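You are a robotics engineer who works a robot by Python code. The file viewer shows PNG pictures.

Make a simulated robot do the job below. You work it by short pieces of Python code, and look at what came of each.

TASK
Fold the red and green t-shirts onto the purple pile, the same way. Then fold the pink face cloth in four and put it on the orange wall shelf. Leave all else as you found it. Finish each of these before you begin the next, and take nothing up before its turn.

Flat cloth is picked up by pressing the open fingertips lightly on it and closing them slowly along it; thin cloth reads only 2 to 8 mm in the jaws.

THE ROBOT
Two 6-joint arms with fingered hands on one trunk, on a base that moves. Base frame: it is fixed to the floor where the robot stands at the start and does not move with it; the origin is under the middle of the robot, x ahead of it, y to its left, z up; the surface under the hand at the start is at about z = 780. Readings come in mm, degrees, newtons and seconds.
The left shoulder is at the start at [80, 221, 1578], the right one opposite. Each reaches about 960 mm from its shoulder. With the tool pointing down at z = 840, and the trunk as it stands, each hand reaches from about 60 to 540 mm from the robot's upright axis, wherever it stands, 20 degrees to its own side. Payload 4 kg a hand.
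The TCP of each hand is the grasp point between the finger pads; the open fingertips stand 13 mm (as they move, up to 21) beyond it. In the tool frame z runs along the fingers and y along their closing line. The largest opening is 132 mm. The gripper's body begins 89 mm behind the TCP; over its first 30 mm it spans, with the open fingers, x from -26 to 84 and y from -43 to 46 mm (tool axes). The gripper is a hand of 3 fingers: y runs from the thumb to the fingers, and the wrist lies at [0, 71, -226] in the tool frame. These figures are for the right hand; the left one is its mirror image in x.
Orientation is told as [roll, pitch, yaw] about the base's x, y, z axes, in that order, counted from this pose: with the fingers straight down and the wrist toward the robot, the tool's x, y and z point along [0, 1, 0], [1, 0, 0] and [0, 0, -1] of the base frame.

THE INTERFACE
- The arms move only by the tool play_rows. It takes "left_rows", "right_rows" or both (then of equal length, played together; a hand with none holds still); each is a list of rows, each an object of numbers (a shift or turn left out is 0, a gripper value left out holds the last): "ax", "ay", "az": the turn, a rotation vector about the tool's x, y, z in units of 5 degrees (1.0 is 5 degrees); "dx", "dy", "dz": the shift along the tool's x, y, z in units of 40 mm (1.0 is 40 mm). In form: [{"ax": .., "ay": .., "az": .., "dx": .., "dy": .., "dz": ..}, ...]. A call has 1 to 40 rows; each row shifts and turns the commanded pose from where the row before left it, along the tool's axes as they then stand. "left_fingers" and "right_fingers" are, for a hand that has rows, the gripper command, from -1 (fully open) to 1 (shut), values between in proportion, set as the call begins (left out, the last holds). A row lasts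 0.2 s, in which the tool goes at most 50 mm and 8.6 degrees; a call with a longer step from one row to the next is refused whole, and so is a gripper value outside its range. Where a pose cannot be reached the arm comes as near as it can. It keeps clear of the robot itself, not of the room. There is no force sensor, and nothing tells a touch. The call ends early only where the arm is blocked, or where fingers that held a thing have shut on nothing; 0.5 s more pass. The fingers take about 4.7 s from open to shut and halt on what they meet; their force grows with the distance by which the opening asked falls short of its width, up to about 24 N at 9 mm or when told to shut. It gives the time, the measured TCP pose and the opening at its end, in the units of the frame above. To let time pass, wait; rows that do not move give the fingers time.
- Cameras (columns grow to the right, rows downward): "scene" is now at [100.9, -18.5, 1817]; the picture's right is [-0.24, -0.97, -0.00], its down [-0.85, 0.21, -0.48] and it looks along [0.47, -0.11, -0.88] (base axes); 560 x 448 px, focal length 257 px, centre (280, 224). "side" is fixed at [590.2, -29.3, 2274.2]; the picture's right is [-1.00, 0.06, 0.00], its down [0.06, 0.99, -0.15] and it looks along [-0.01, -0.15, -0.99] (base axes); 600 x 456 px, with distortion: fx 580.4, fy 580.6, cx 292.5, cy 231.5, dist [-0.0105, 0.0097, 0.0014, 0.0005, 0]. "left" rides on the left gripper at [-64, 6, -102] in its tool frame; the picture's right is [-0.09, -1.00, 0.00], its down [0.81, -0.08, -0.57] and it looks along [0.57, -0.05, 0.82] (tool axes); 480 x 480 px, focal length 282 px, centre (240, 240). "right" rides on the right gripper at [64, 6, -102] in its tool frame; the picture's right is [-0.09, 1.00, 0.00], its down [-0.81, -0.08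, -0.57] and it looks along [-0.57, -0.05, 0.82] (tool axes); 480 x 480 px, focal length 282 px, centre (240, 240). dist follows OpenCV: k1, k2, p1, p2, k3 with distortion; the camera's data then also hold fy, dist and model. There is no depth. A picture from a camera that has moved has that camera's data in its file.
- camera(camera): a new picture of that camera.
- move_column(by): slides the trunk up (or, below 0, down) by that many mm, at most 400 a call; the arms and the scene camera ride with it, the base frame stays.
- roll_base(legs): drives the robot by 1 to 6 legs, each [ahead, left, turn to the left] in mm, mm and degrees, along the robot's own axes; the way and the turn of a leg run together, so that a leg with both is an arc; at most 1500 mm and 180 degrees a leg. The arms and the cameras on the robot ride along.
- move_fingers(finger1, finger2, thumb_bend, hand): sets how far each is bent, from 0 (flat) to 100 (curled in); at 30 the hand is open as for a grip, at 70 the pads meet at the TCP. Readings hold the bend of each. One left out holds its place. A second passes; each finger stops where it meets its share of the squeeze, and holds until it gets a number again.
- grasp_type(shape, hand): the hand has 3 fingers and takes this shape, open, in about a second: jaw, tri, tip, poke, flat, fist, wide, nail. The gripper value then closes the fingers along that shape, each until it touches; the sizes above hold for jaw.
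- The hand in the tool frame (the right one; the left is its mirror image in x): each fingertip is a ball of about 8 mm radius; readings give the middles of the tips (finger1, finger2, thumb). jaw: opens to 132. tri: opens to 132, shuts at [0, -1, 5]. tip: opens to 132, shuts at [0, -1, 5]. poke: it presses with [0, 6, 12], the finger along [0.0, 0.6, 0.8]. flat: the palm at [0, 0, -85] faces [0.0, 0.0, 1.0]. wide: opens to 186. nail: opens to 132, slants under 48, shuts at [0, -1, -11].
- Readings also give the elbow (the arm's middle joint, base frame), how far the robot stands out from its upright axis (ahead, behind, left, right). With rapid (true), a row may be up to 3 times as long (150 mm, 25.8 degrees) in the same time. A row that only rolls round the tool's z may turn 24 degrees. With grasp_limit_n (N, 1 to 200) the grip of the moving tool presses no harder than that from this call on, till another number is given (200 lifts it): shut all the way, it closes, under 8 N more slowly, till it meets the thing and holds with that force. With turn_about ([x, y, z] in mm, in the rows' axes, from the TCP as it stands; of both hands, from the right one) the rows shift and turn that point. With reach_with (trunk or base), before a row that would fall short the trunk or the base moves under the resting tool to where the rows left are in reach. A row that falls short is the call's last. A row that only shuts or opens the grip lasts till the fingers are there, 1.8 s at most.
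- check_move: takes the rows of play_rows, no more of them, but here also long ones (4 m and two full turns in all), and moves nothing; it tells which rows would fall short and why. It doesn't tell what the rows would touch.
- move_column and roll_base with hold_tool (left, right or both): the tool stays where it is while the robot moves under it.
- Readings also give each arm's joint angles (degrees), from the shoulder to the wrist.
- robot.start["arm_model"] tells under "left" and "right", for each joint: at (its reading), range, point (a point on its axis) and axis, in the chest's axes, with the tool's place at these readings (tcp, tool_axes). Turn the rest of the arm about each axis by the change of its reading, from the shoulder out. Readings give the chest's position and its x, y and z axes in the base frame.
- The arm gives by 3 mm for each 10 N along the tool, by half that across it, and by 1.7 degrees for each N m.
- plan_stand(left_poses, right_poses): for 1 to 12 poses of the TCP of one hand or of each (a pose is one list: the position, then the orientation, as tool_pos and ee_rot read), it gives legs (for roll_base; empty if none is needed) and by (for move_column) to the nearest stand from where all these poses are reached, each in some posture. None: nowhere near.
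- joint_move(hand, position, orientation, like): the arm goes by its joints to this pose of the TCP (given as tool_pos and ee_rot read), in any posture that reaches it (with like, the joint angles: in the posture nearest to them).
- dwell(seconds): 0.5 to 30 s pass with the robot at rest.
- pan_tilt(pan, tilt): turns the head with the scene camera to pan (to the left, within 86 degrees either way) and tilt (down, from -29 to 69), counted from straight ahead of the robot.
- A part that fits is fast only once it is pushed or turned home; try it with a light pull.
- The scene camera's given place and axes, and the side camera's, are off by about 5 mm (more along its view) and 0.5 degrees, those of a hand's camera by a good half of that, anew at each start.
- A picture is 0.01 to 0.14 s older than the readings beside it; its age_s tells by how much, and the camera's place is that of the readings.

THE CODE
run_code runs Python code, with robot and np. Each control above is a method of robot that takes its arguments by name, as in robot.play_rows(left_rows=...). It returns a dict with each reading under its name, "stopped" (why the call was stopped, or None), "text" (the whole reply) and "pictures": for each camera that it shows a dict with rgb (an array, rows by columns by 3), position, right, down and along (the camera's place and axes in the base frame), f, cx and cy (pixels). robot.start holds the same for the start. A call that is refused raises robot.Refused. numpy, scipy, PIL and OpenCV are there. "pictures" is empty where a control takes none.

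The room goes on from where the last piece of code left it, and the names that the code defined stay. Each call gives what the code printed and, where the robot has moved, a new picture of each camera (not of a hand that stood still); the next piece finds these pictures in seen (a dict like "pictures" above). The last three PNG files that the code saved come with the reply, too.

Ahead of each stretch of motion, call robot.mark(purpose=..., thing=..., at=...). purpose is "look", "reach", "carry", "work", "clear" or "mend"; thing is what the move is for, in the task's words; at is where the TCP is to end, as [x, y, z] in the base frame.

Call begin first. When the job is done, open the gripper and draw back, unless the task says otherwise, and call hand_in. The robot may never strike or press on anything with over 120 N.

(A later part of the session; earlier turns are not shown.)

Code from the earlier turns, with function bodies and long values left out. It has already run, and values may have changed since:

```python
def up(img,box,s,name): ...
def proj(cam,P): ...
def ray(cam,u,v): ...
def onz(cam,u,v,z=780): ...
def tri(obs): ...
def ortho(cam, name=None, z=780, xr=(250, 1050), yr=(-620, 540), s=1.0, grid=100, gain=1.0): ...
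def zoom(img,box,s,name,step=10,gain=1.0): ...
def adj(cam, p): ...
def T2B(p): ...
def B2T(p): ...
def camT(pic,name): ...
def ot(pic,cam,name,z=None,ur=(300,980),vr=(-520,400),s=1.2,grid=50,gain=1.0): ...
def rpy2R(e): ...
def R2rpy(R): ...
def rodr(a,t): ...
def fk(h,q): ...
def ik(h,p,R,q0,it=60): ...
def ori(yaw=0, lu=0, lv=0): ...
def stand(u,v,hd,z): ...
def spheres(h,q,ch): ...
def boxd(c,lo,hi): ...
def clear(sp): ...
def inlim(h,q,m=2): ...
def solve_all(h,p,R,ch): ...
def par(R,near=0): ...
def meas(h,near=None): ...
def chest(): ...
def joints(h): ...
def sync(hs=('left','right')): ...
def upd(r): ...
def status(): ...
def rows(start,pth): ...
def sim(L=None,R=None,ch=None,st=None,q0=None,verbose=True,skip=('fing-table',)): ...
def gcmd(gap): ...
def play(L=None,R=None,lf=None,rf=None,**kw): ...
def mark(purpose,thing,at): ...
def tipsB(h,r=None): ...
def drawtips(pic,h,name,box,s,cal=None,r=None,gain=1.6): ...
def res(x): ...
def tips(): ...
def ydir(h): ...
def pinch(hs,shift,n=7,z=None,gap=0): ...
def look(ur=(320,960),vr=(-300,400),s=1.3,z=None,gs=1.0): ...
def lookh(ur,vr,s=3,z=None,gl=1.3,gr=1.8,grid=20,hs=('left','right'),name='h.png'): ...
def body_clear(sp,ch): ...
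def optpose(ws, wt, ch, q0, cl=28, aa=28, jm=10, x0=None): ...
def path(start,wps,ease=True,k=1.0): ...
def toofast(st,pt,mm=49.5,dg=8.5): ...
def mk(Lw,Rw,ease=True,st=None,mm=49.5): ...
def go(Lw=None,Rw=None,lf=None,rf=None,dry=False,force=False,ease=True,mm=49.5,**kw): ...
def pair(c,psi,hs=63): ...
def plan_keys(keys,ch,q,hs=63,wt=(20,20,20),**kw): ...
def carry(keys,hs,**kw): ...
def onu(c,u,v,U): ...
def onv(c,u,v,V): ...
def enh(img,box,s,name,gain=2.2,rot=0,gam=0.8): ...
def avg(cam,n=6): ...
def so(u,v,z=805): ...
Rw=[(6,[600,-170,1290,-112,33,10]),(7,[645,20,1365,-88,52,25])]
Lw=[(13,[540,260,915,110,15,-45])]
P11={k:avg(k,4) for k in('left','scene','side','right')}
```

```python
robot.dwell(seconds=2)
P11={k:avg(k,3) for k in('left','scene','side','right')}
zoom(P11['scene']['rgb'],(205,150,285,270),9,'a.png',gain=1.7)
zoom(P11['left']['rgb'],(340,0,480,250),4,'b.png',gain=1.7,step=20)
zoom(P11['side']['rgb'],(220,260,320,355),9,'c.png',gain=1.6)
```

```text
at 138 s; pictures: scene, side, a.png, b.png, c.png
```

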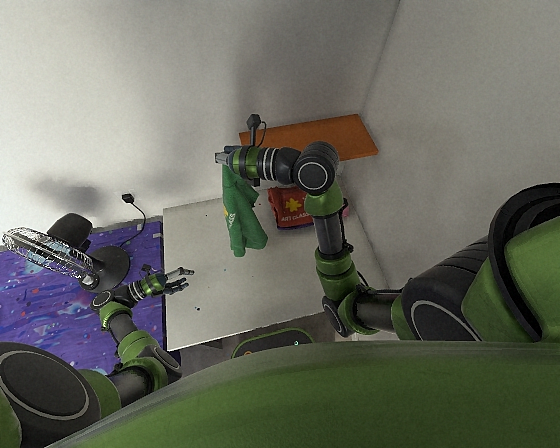

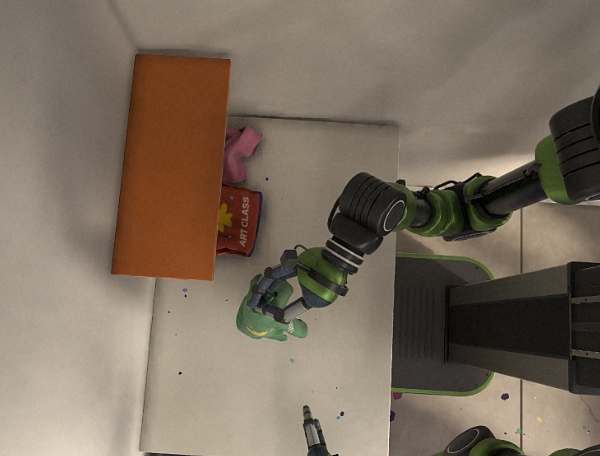

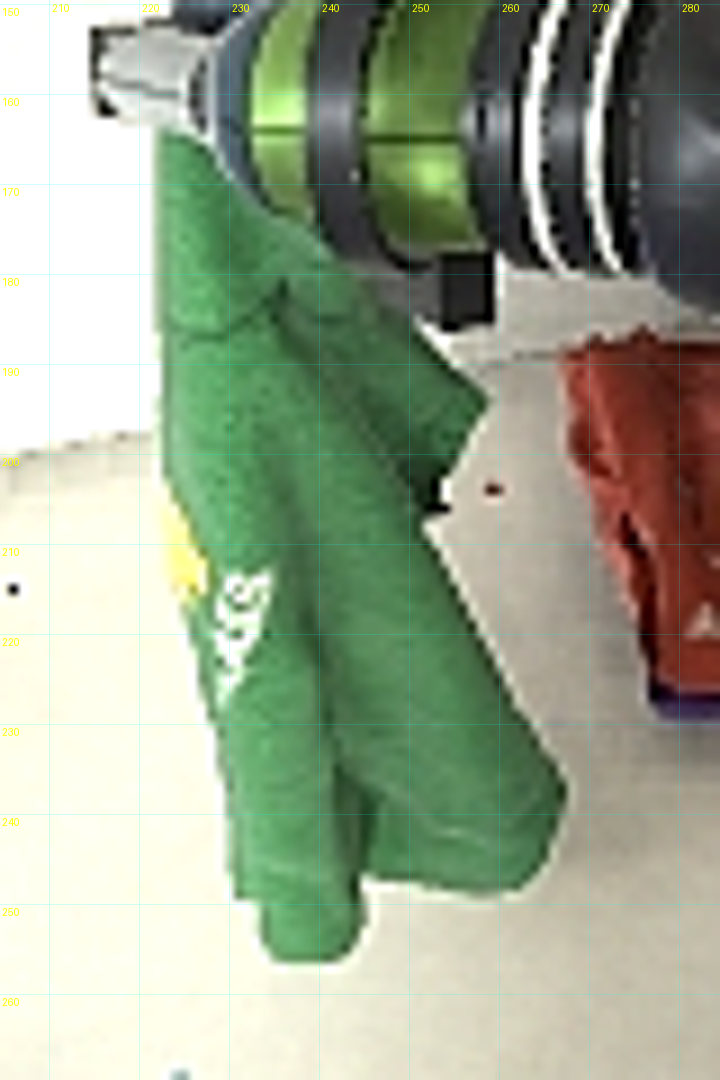

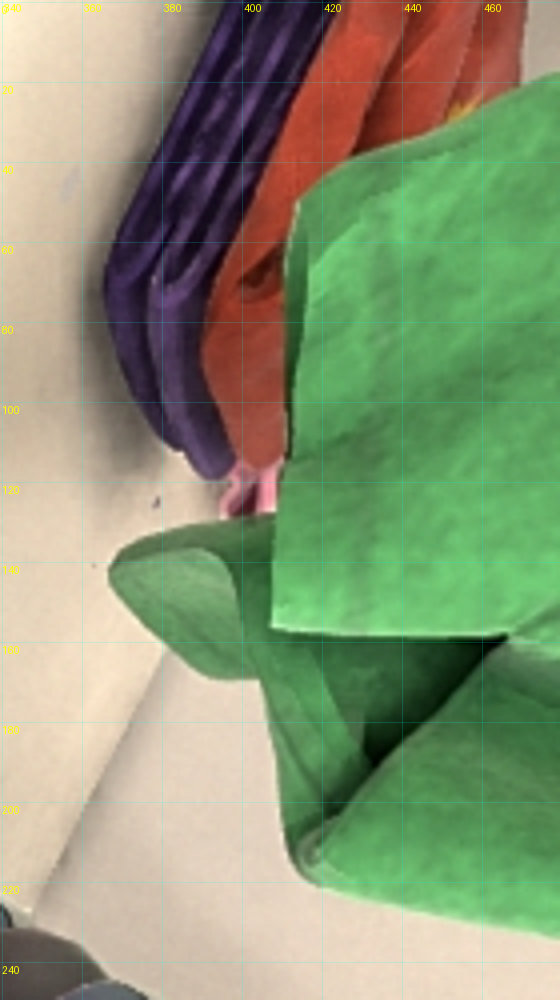

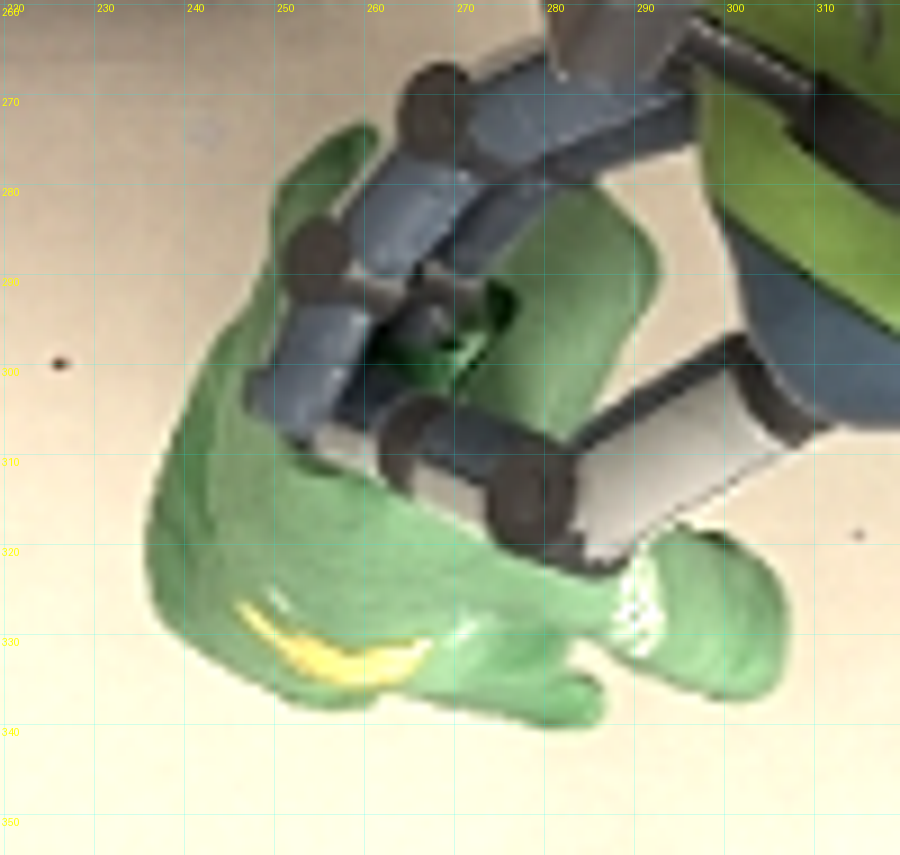

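```python
cl=camT(P11['left'],'left');sc=camT(P11['scene'],'scene');sd=camT(P11['side'],'side');cr=camT(P11['right'],'right')
print('corner',tri([(cl,407,156),(sc,230.7,249.3),(sd,286,339)]))
print('tip',tri([(cl,413,50),(sd,237,326)]),tri([(cl,411,85),(sd,252,337)]))
print('pit',tri([(cl,466,158),(sd,282,332)]))
print('pleat',tri([(cl,416,218),(sc,239,256.5),(sd,306,331)]))
print('near hem',tri([(sc,265,245),(sd,292,288)]))
print('neck',tri([(sc,258.8,194.3),(sd,260,273.5)]))
print(cl['position'],[cl['position']+ray(cl,366,142)*t for t in(330,380,430)])
```

```text
corner (array([602.2,  87.7, 931.4]), [array([ 1.4, -1.2]), array([0.5, 0.2]), array([0. , 0.7])])
tip (array([703.9,  58.4, 889.3]), [array([ 11.7, -24.6]), array([ 7.2, -2. ])]) (array([667.6,  83.1, 907.6]), [array([ 10.6, -21.1]), array([ 6.3, -1.3])])
pit (array([612.7,  70.2, 966.9]), [array([-0.7,  1.1]), array([-0.4,  0. ])])
pleat (array([558. ,  63.7, 957.5]), [array([-0.1, -0.2]), array([-0.3,  0. ]), array([ 0.2, -0.5])])
near hem (array([595.7, -34.7, 919.9]), [array([-0.8,  0.2]), array([ 0.1, -1.4])])
neck (array([ 657.6,  -42.4, 1166.3]), [array([-0.1,  0. ]), array([ 0. , -0.2])])
[574.9 355.1 977.8] [array([607.1,  41.2, 881.4]), array([612. ,  -6.4, 866.8]), array([616.9, -53.9, 852.2])]
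at 138 s; pictures: none, as the robot has not moved
```

```python
Lw=[(8,[535,170,925,85,58,-40]),(5,[562,112,930,70,80,-29])]
mark('reach','green t-shirt',[635,84,928])
go(Lw,None,lf=gcmd(36));status()
P12={k:avg(k,2) for k in('left','scene','side')}
enh(P12['left']['rgb'],(0,0,480,480),2,'b.png',1.6)
```

```text
left step 15 mm 8.1 deg; ikerr 0.0; joint margin 8 (j4 row 1); clear (102, 'wrist-table', 14) dq 10.0 q end [  4. -16.  67. 104. -67. -38.]
arm-arm (293, 'upper-upper', 8)
left [561.4 111.2 929.9  70.1  80.  -29.1] err [-0.6 -0.8 -0.1  0.1 -0.  -0.1] gap 37.4 q [  4. -16.  67. 104. -68. -38.]
right [ 643.4   18.6 1367.4  -87.9   52.2   25.3] err [-1.6 -1.4  2.4  0.1  0.2  0.3] gap 0.0 q [-14.   6. 142.  49. -79. 104.]
t 141.8 chest [ 121.   20. 1564.] base [118.  24.] 0.0
at 142 s; pictures: scene, left, side, b.png
```

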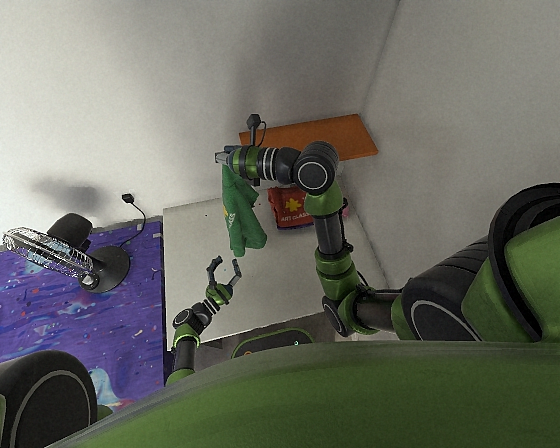

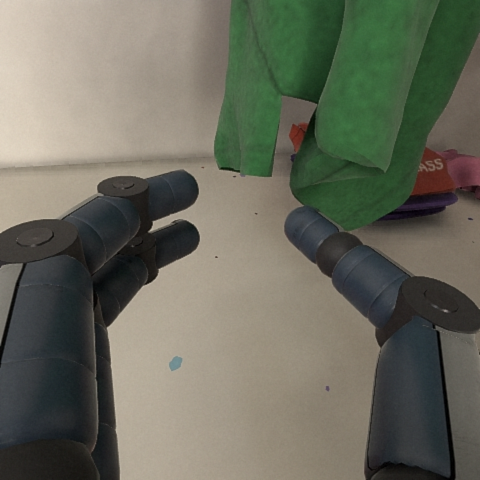

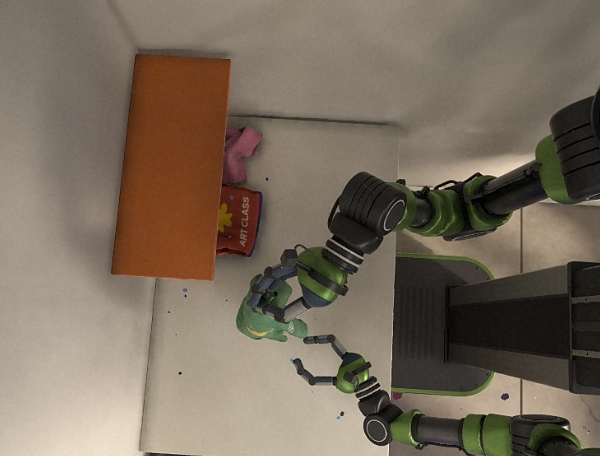

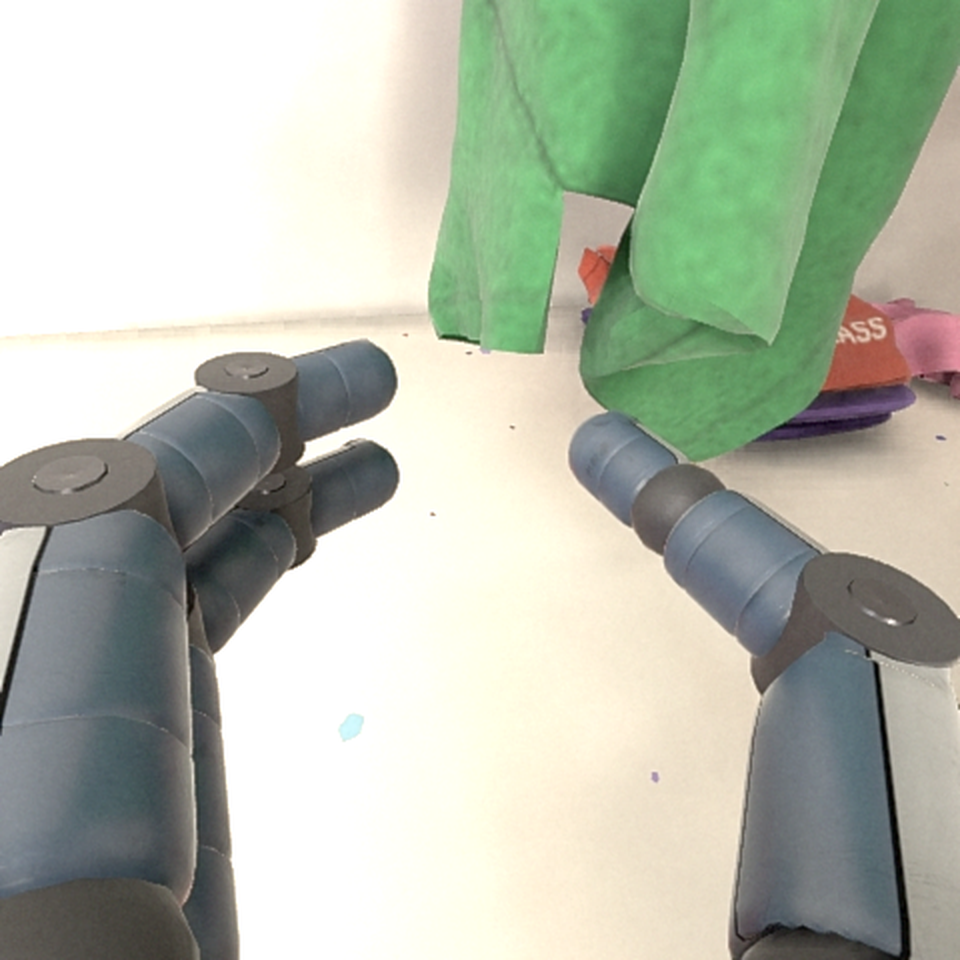

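```python
cl2=camT(P12['left'],'left')
print('corner',tri([(cl,407,156),(cl2,272,176)]))
print('mid',tri([(cl,410,113),(cl2,241,175)]))
print('tip',tri([(cl,413,50),(cl2,219,169)]))
print('pit',tri([(cl,466,158),(cl2,281,95)]))
print('low',tri([(cl,366,142),(cl2,348,230)]))
print('pleat',tri([(cl,416,218),(cl2,385,171)]))
```

```text
corner (array([602.1,  78. , 929.2]), [array([ 0., -0.]), array([-0.,  0.])])
mid (array([631.8,  84.5, 916.1]), [array([-1.4,  0.3]), array([ 0. , -1.5])])
tip (array([675.1,  86.1, 897.8]), [array([ 0.3, -0.1]), array([-0. ,  0.2])])
pit (array([613. ,  75. , 967.6]), [array([0.9, 0.1]), array([-0.1,  1.2])])
low (array([612.3,  -7.5, 866.8]), [array([ 0.4, -0.1]), array([-0. ,  0.5])])
pleat (array([556.3,  50.9, 955.1]), [array([-2.3,  0. ]), array([ 0.6, -4.4])])
at 142 s; pictures: none, as the robot has not moved
```

```python
go([(4,[588,86,929,82,84,-12]),(5,[650,84,926,84,85,-9])],None)
go([(8,[650,84,926])],None,lf=1.0);status();tips()
```

```text
left step 16 mm 4.0 deg; ikerr 0.1; joint margin 30 (j3 row 5); clear (100, 'wrist-table', 8) dq 11.0 q end [-15.  -6.  57. 134. -45. -53.]
arm-arm (302, 'fore-upper', 7)
left step 0 mm 0.0 deg; ikerr 0.0; joint margin 30 (j3 row 0); clear (100, 'wrist-table', 0) dq 0.0 q end [-15.  -6.  57. 134. -45. -53.]
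arm-arm (302, 'fore-upper', 0)
left [649.4  83.4 925.8  84.1  84.8  -9.2] err [-0.6 -0.6 -0.2  0.1 -0.2 -0.2] gap 0.0 q [-15.  -6.  58. 133. -45. -52.]
right [ 643.6   18.4 1367.3  -87.9   52.2   25.3] err [-1.4 -1.6  2.3  0.1  0.2  0.3] gap 0.0 q [-14.   6. 142.  49. -79. 104.]
t 147.7 chest [ 122.   20. 1564.] base [118.  24.] 0.0
left [[-11.7, 4.5, 5.7], [12.1, 3.9, 4.7], [-0.2, -7.2, 4.1]] [71.0, 72.0, 70.0]
right [[11.7, -1.0, 5.9], [-11.4, 6.8, 6.2], [0.4, -2.9, 3.9]] [73.0, 71.0, 70.0]
at 148 s; pictures: scene, left, side
```

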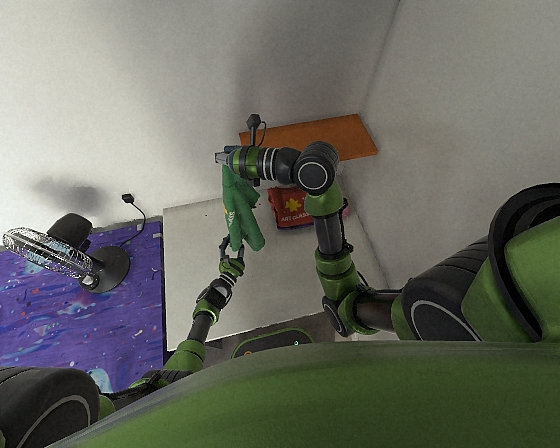

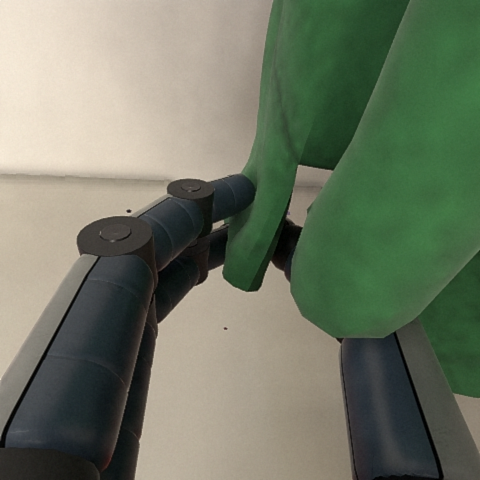

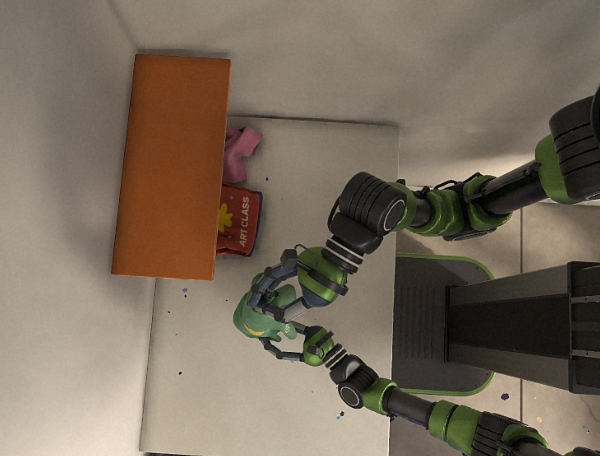

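```python
Lw=[(5,[655,215,975,88,72,-20]),(6,[665,315,1110,94,55,-30]),(5,[675,340,1225,100,42,-38])]
Rw=[(5,[652,0,1355,-88,50,25]),(6,[665,-55,1325,-90,45,25]),(5,[675,-100,1235,-92,40,28])]
L,R=mk(Lw,Rw);print(np.round(np.linalg.norm(L[:,:3]-R[:,:3],axis=1)))
if go(Lw,Rw,dry=True): mark('work','green t-shirt',[675,340,1225]);go(Lw,Rw);status()
P13={k:avg(k,1) for k in('left','scene','side','right')}
enh(P13['scene']['rgb'],(110,110,330,290),5,'a.png',1.6)
```

```text
[442. 439. 437. 437. 437. 435. 432. 430. 429. 428. 428. 425. 424. 429. 436. 440.]
left step 37 mm 4.9 deg; ikerr 0.1; joint margin 12 (j4 row 15); clear (104, 'wrist-table', 0) dq 13.0 q end [  39.   11.  102.   96. -103.   83.]
right step 27 mm 1.8 deg; ikerr 0.2; joint margin 7 (j2 row 0); clear (128, 'fing-shelf', 15) dq 3.0 q end [ 10.   1. 123.  72. -86.  88.]
arm-arm (306, 'fore-upper', 0)
left step 37 mm 4.9 deg; ikerr 0.1; joint margin 12 (j4 row 15); clear (104, 'wrist-table', 0) dq 13.0 q end [  39.   11.  102.   96. -103.   83.]
right step 27 mm 1.8 deg; ikerr 0.2; joint margin 7 (j2 row 0); clear (128, 'fing-shelf', 15) dq 3.0 q end [ 10.   1. 123.  72. -86.  88.]
arm-arm (306, 'fore-upper', 0)
left [ 675.5  339.4 1225.6   99.8   42.1  -38.2] err [ 0.5 -0.6  0.6 -0.2  0.1 -0.2] gap 0.0 q [  39.   11.  102.   96. -103.   83.]
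right [ 673.3 -100.4 1236.6  -92.    40.3   28. ] err [-1.7 -0.4  1.6  0.   0.3  0. ] gap 0.0 q [ 10.   1. 124.  72. -86.  88.]
t 151.5 chest [ 122.   21. 1564.] base [118.  24.] 0.0
at 152 s; pictures: scene, right, left, side, a.png
```

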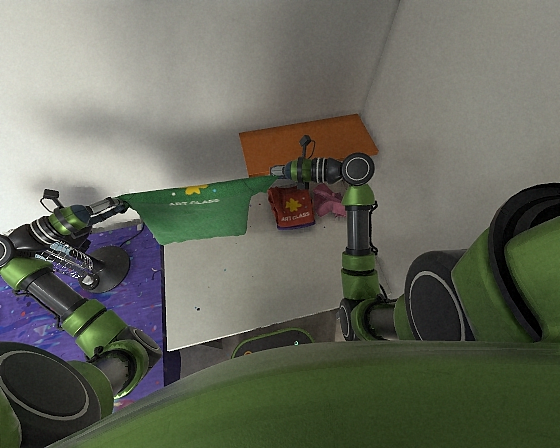

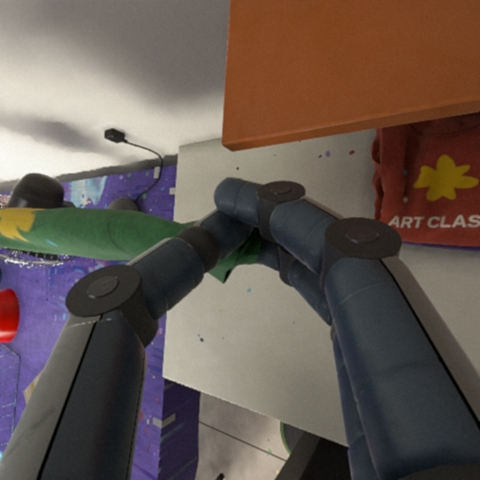

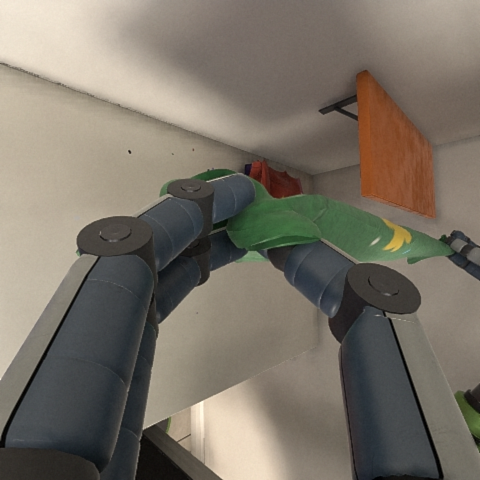

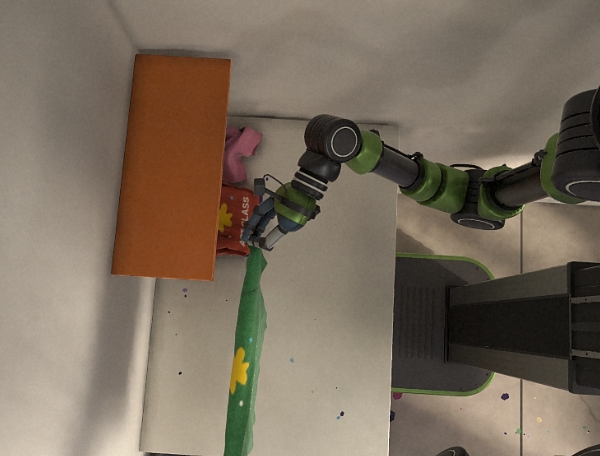

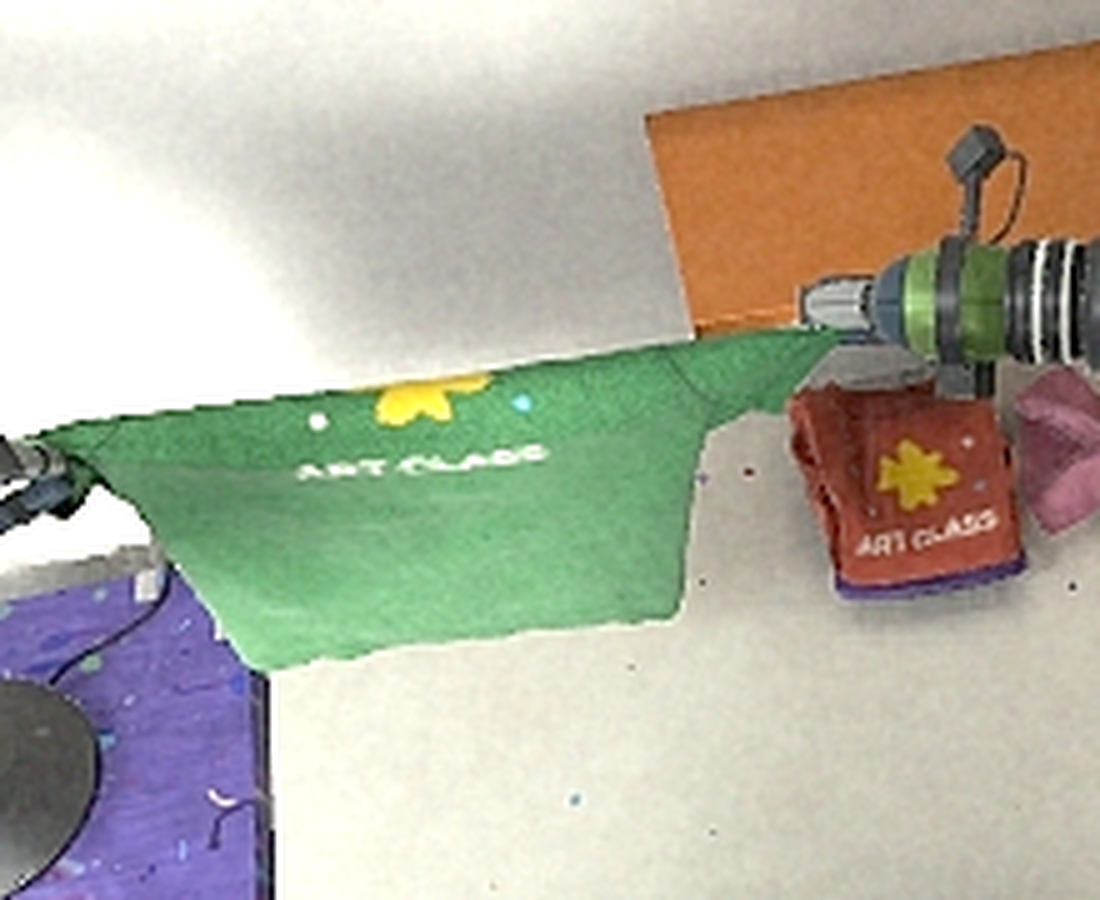

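```python
sc=camT(P13['scene'],'scene');sd=camT(P13['side'],'side');cl=camT(P13['left'],'left')
for n,p in dict(hemL=(162,244),hemR=(246,233),pitR=(251,195.5),sleeveLowR=(266,192),sun=(194,187),pitL=(133,207)).items():print(n,onu(sc,*p,672))
```

```text
hemL [672.  326.2 953.8]
hemR [672.   23.2 900.6]
pitR [ 672.   -19.5 1147.3]
sleeveLowR [ 672.   -67.6 1150.4]
sun [ 672.   130.7 1239. ]
pitL [ 672.   309.3 1201.7]
at 152 s; pictures: none, as the robot has not moved
```

```python
AL=np.radians(-35);av=np.array([np.cos(AL),np.sin(AL),0]);lv_=np.array([-np.sin(AL),np.cos(AL),0])
H=np.array([762,20,0.]);pl=H+214*lv_;pr=H-217*lv_;print(pl,pr)
Lw=[(5,[785,285,1220,102,44,-36]),(6,[pl[0],pl[1],1215,105,46,-34])];Rw=[(5,[655,-128,1270,-95,36,24]),(6,[pr[0],pr[1],1302,-100,30,18])]
L,R=mk(Lw,Rw);print(np.round(np.linalg.norm(L[:,:3]-R[:,:3],axis=1)));ok,Q=sim(L,R)
ch=chest();ch2=(ch[0]-[0,0,150],ch[1]);st={'left':L[-1]-[0,0,150,0,0,0],'right':R[-1]-[0,0,150,0,0,0]}
def P_(p,s,z,o): q=p-av*s;return [q[0],q[1],z,*o]
Lw2=[(3,P_(pl,4,1032,(105,45,-34))),(5,P_(pl,90,950,(105,36,-34))),(6,P_(pl,200,850,(105,22,-32))),(4,P_(pl,258,810,(105,12,-30))),(4,P_(pl,266,803,(105,10,-30)))]
Rw2=[(3,P_(pr,4,1119,(-100,30,18))),(5,P_(pr,90,1037,(-104,24,18))),(6,P_(pr,200,935,(-110,15,18))),(4,P_(pr,280,862,(-115,8,16))),(4,P_(pr,345,805,(-118,4,15)))]
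L2,R2=mk(Lw2,Rw2,st=st);print(np.round(np.linalg.norm(L2[:,:3]-R2[:,:3],axis=1)));sim(L2,R2,ch2,st,Q)
```

```text
[884.7 195.3   0. ] [ 637.5 -157.8    0. ]
[439. 436. 434. 435. 436. 436. 436. 436. 437. 439. 440.]
left step 32 mm 0.7 deg; ikerr 0.2; joint margin 13 (j4 row 0); clear (69, 'cam-back', 10) dq 4.0 q end [ 12.  28.  76.  86. -73.  72.]
right step 13 mm 2.1 deg; ikerr 0.1; joint margin 13 (j4 row 10); clear (131, 'fing-shelf', 0) dq 3.0 q end [  16.   11.  134.   68. -102.  117.]
arm-arm (341, 'upper-upper', 0)
[440. 440. 440. 440. 440. 440. 440. 440. 440. 440. 440. 440. 440. 439. 438. 437. 436. 435. 434. 435. 437. 438.]
left step 28 mm 3.1 deg; ikerr 0.2; joint margin 14 (j4 row 21); clear (68, 'palm-table', 20) dq 3.0 q end [  33.   22.   53.   67. -101.   68.]
right step 28 mm 2.5 deg; ikerr 0.0; joint margin 11 (j2 row 8); clear (80, 'palm-table', 21) dq 8.0 q end [-48. -33. 117.  26. -32. 152.]
arm-arm (261, 'upper-palm', 21)
at 152 s; pictures: none, as the robot has not moved
```

```python
go(Lw,Rw);r=upd(robot.move_column(by=-150));sync();status()
look(s=1.0,vr=(-330,450))
```

```text
left step 32 mm 0.7 deg; ikerr 0.2; joint margin 13 (j4 row 0); clear (69, 'cam-back', 10) dq 4.0 q end [ 12.  28.  76.  86. -73.  72.]
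right step 13 mm 2.1 deg; ikerr 0.1; joint margin 13 (j4 row 10); clear (131, 'fing-shelf', 0) dq 3.0 q end [  16.   11.  134.   68. -102.  117.]
arm-arm (341, 'upper-upper', 0)
left [ 884.3  194.7 1065.9  104.7   46.   -34.2] err [0. 0. 0. 0. 0. 0.] gap 0.0 q [ 13.  27.  77.  86. -73.  72.]
right [ 636.5 -158.7 1154.   -99.9   30.1   18.4] err [0. 0. 0. 0. 0. 0.] gap 0.0 q [  16.   10.  135.   68. -102.  117.]
t 158.3 chest [ 123.   20. 1414.] base [118.  24.] 0.0
at 159 s; pictures: scene, right, left, side, o.png
```

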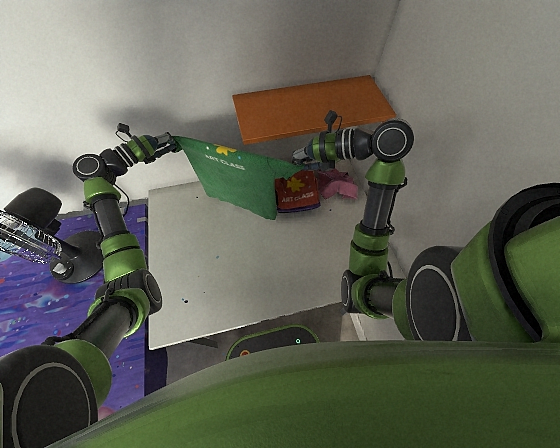

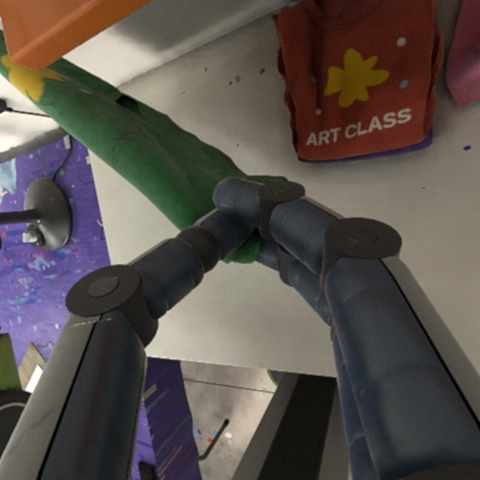

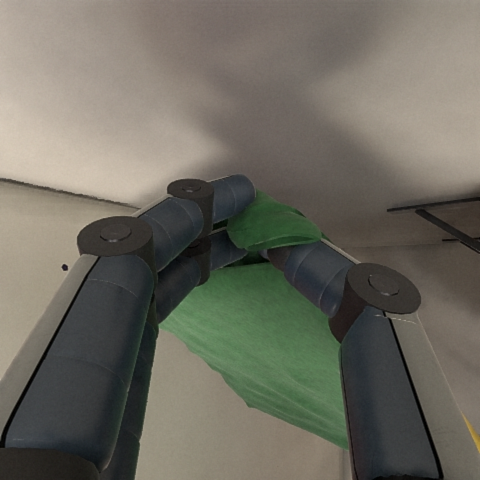

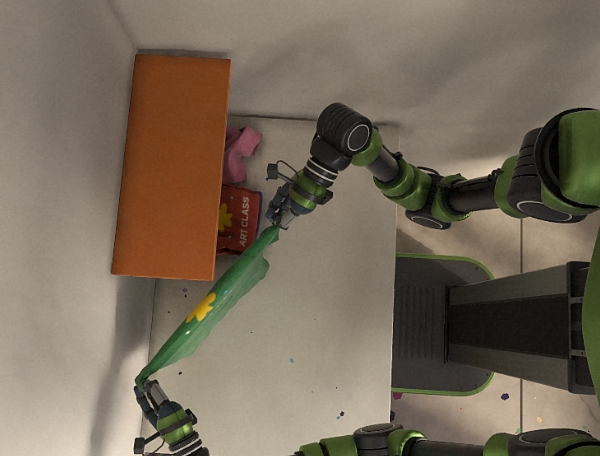

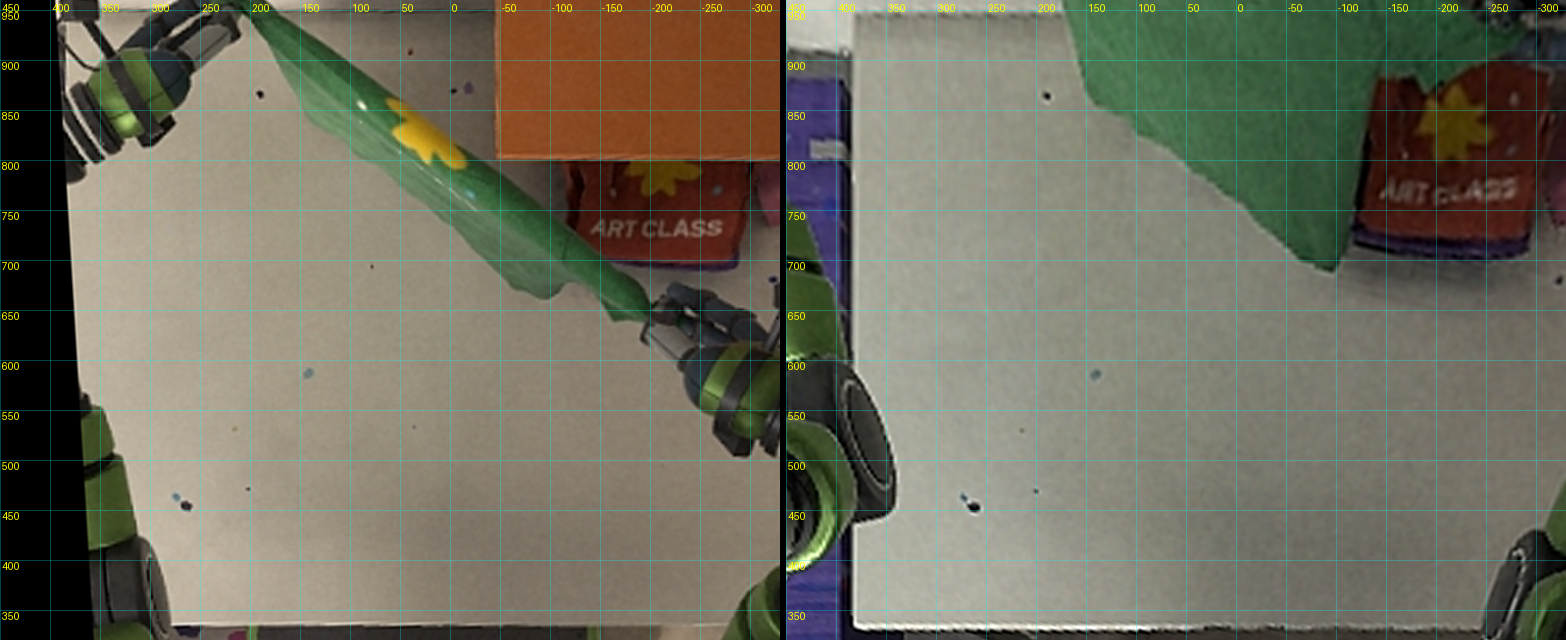

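```python
pl=pl+av*10;pr=pr+av*10
Lw2=[(4,P_(pl,0,1028,(105,45,-34))),(2,P_(pl,18,1002,(105,43,-34))),(4,P_(pl,90,935,(105,36,-34))),(6,P_(pl,195,840,(105,22,-32))),(4,P_(pl,240,810,(105,12,-30))),(4,P_(pl,248,805,(105,10,-30)))]
Rw2=[(4,P_(pr,0,1115,(-100,30,18))),(2,P_(pr,18,1089,(-101,28,18))),(4,P_(pr,90,1022,(-104,24,18))),(6,P_(pr,195,925,(-110,15,18))),(4,P_(pr,265,862,(-115,8,16))),(4,P_(pr,325,808,(-118,4,15)))]
go(Lw2,Rw2);status()
look(s=1.0,vr=(-330,450))
```

```text
left step 27 mm 3.1 deg; ikerr 0.2; joint margin 17 (j4 row 23); clear (59, 'cam-back', 3) dq 3.0 q end [ 31.  25.  50.  68. -98.  68.]
right step 27 mm 2.5 deg; ikerr 0.2; joint margin 13 (j4 row 0); clear (83, 'palm-table', 23) dq 6.0 q end [-38. -32. 117.  37. -38. 138.]
arm-arm (278, 'upper-palm', 23)
left [689.6 330.6 804.3 105.3  10.1 -29.9] err [-0.1 -1.2 -0.7  0.3  0.1  0.1] gap 0.0 q [ 31.  24.  51.  68. -98.  69.]
right [ 379.7   22.5  807.4 -117.8    3.9   15. ] err [ 0.2 -0.4 -0.6  0.2 -0.1  0. ] gap 0.0 q [-38. -32. 117.  36. -38. 138.]
t 164.8 chest [ 121.   21. 1414.] base [118.  24.] 0.0
at 165 s; pictures: scene, right, left, side, o.png
```

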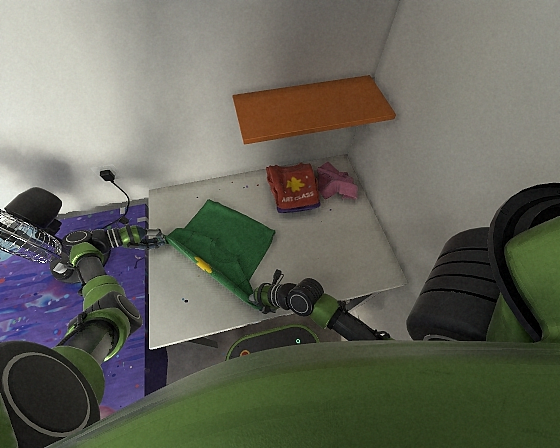

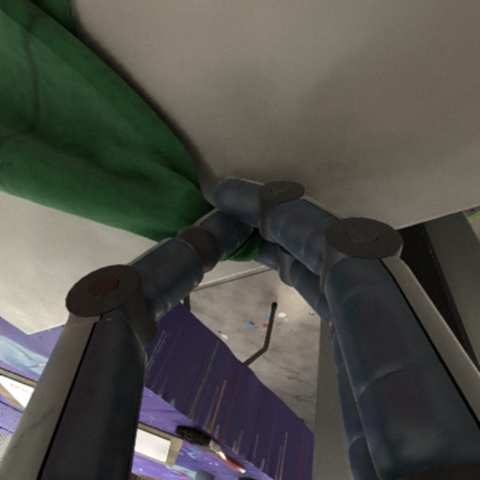

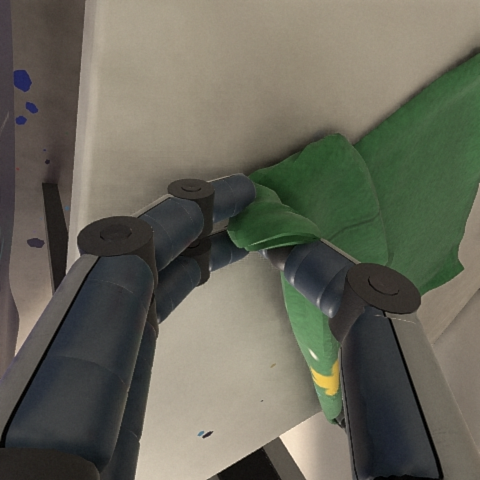

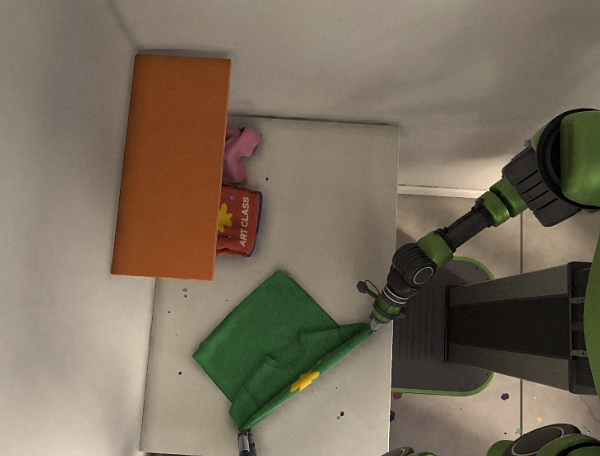

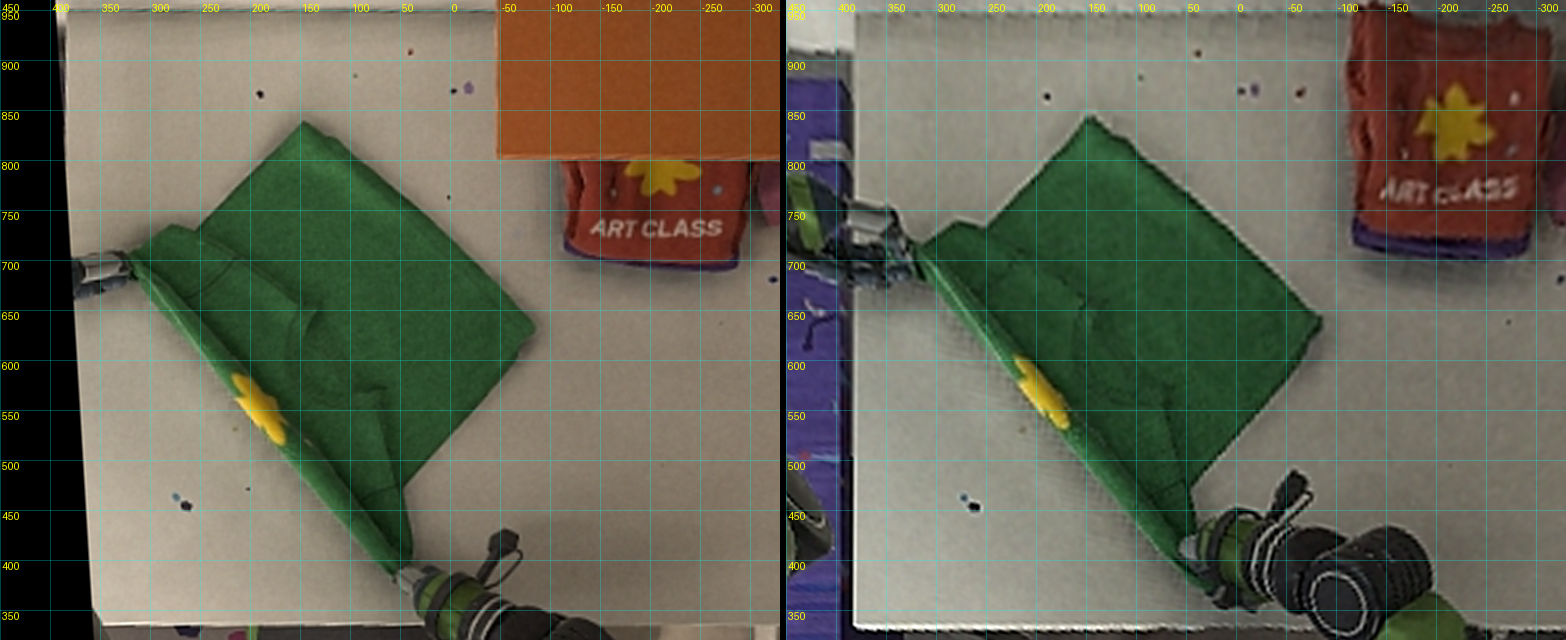

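```python
P14={k:avg(k,6) for k in('left','scene','side','right')}
ot(P14['side'],'side','a.png',788,(350,880),(-120,380),2.0,50,gain=2.0)
ot(P14['scene'],'scene','b.png',788,(350,880),(-120,380),2.0,50,gain=2.0)
```

```text
at 167 s; pictures: a.png, b.png
```

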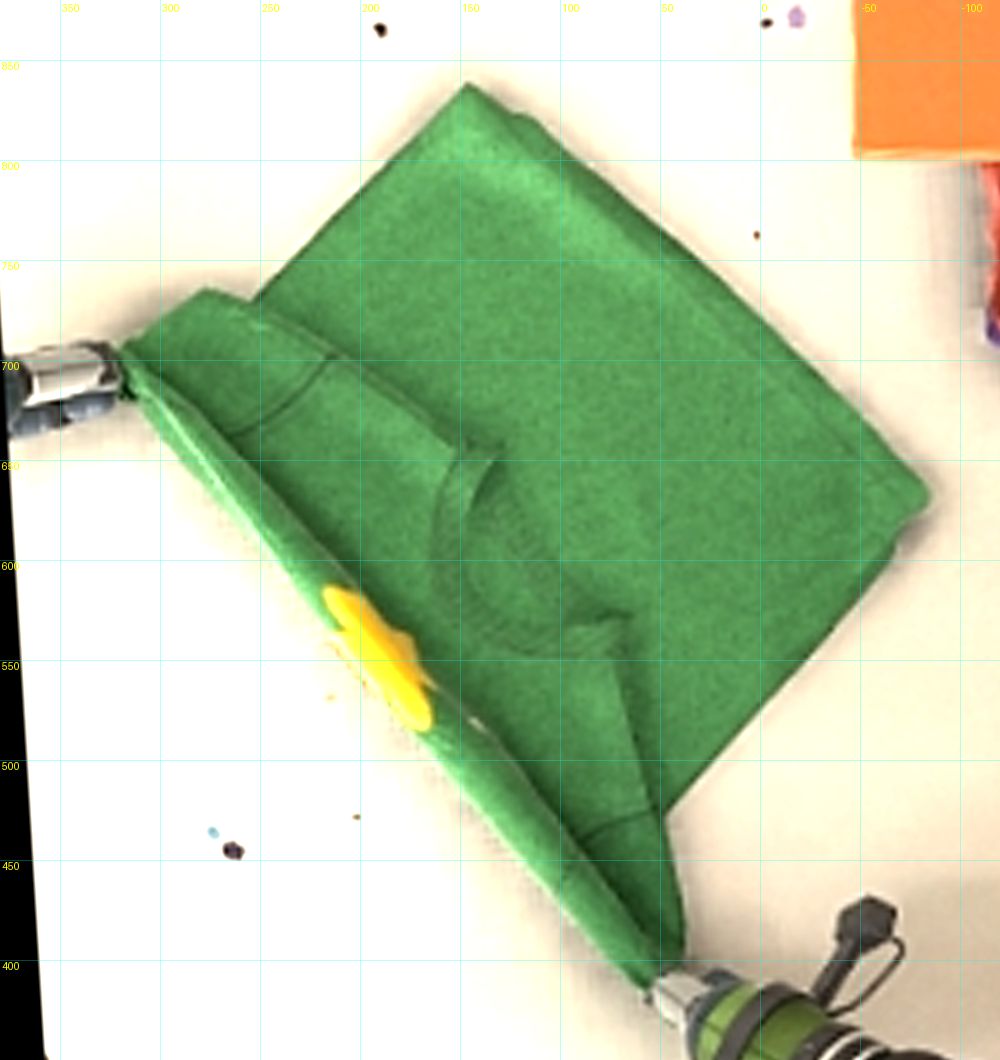

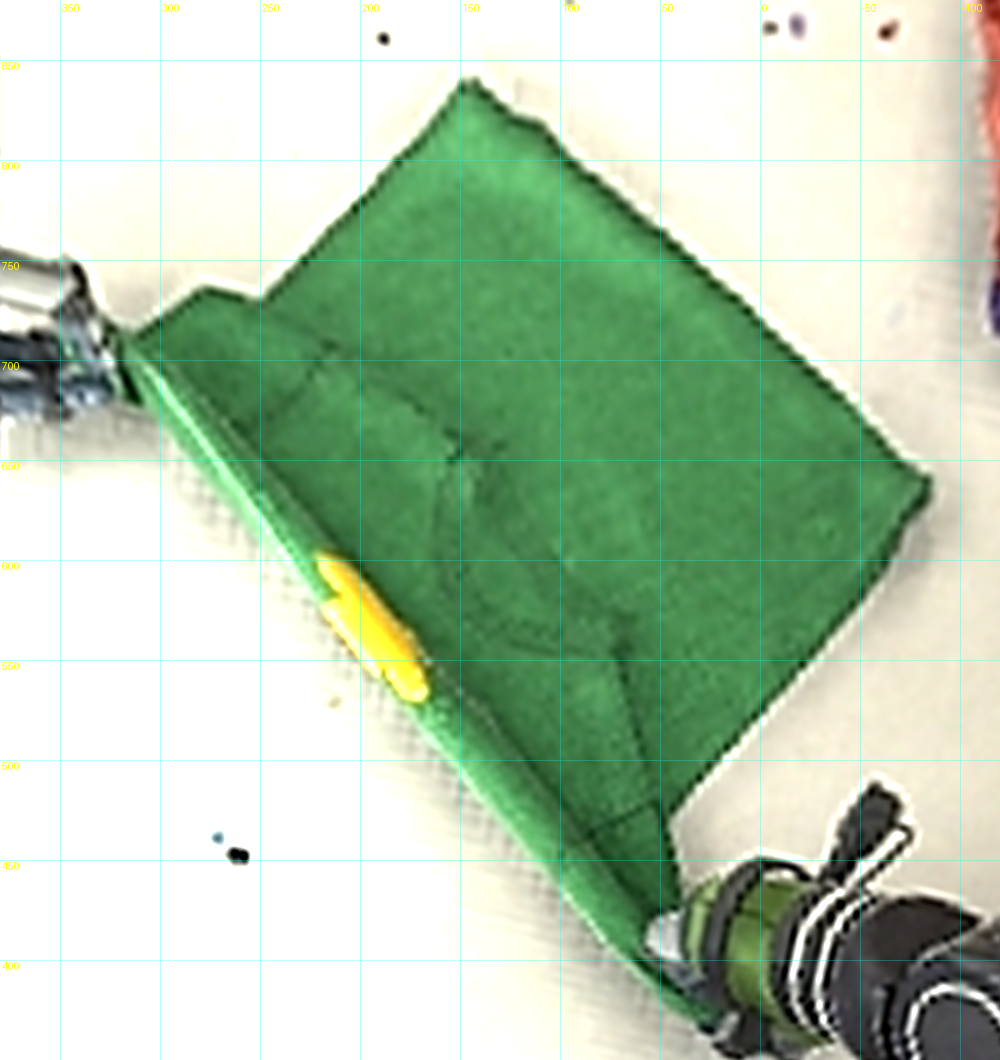

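```python
mark('clear','green t-shirt',[690,225,860])
go([(3,[689,332,804]),(2,[687,340,812]),(4,[686,325,862,115,6,-20]),(6,[690,222,865,145,0,0])],
   [(3,[379,22,807]),(2,[376,16,815]),(4,[395,20,862,-110,3,8]),(6,[462,62,865,-88,6,3])],lf=gcmd(32),rf=gcmd(32));status()
P15={k:avg(k,3) for k in('left','right')}
enh(P15['left']['rgb'],(0,0,480,480),2,'a.png',2.0);enh(P15['right']['rgb'],(0,0,480,480),2,'b.png',2.4)
```

```text
left step 24 mm 8.2 deg; ikerr 0.1; joint margin 15 (j4 row 5); clear (68, 'palm-table', 1) dq 10.0 q end [  2.   9.  95.  24. -71. 141.]
right step 18 mm 5.2 deg; ikerr 0.1; joint margin 21 (j2 row 8); clear (82, 'palm-table', 2) dq 6.0 q end [-36. -12. 116.  32. -75. 122.]
arm-arm (120, 'fore-palm', 14)
left [690.5 221.6 864.4 145.   -0.1   0.1] err [ 0.5 -0.4 -0.6  0.  -0.1  0.1] gap 34.0 q [  3.   8.  95.  24. -72. 141.]
right [462.8  62.1 863.4 -88.1   5.9   2.9] err [ 0.8  0.1 -1.6 -0.1 -0.1 -0.1] gap 32.6 q [-37. -12. 116.  32. -75. 122.]
t 171.8 chest [ 122.   20. 1414.] base [118.  24.] 0.0
at 172 s; pictures: scene, right, left, side, a.png, b.png
```

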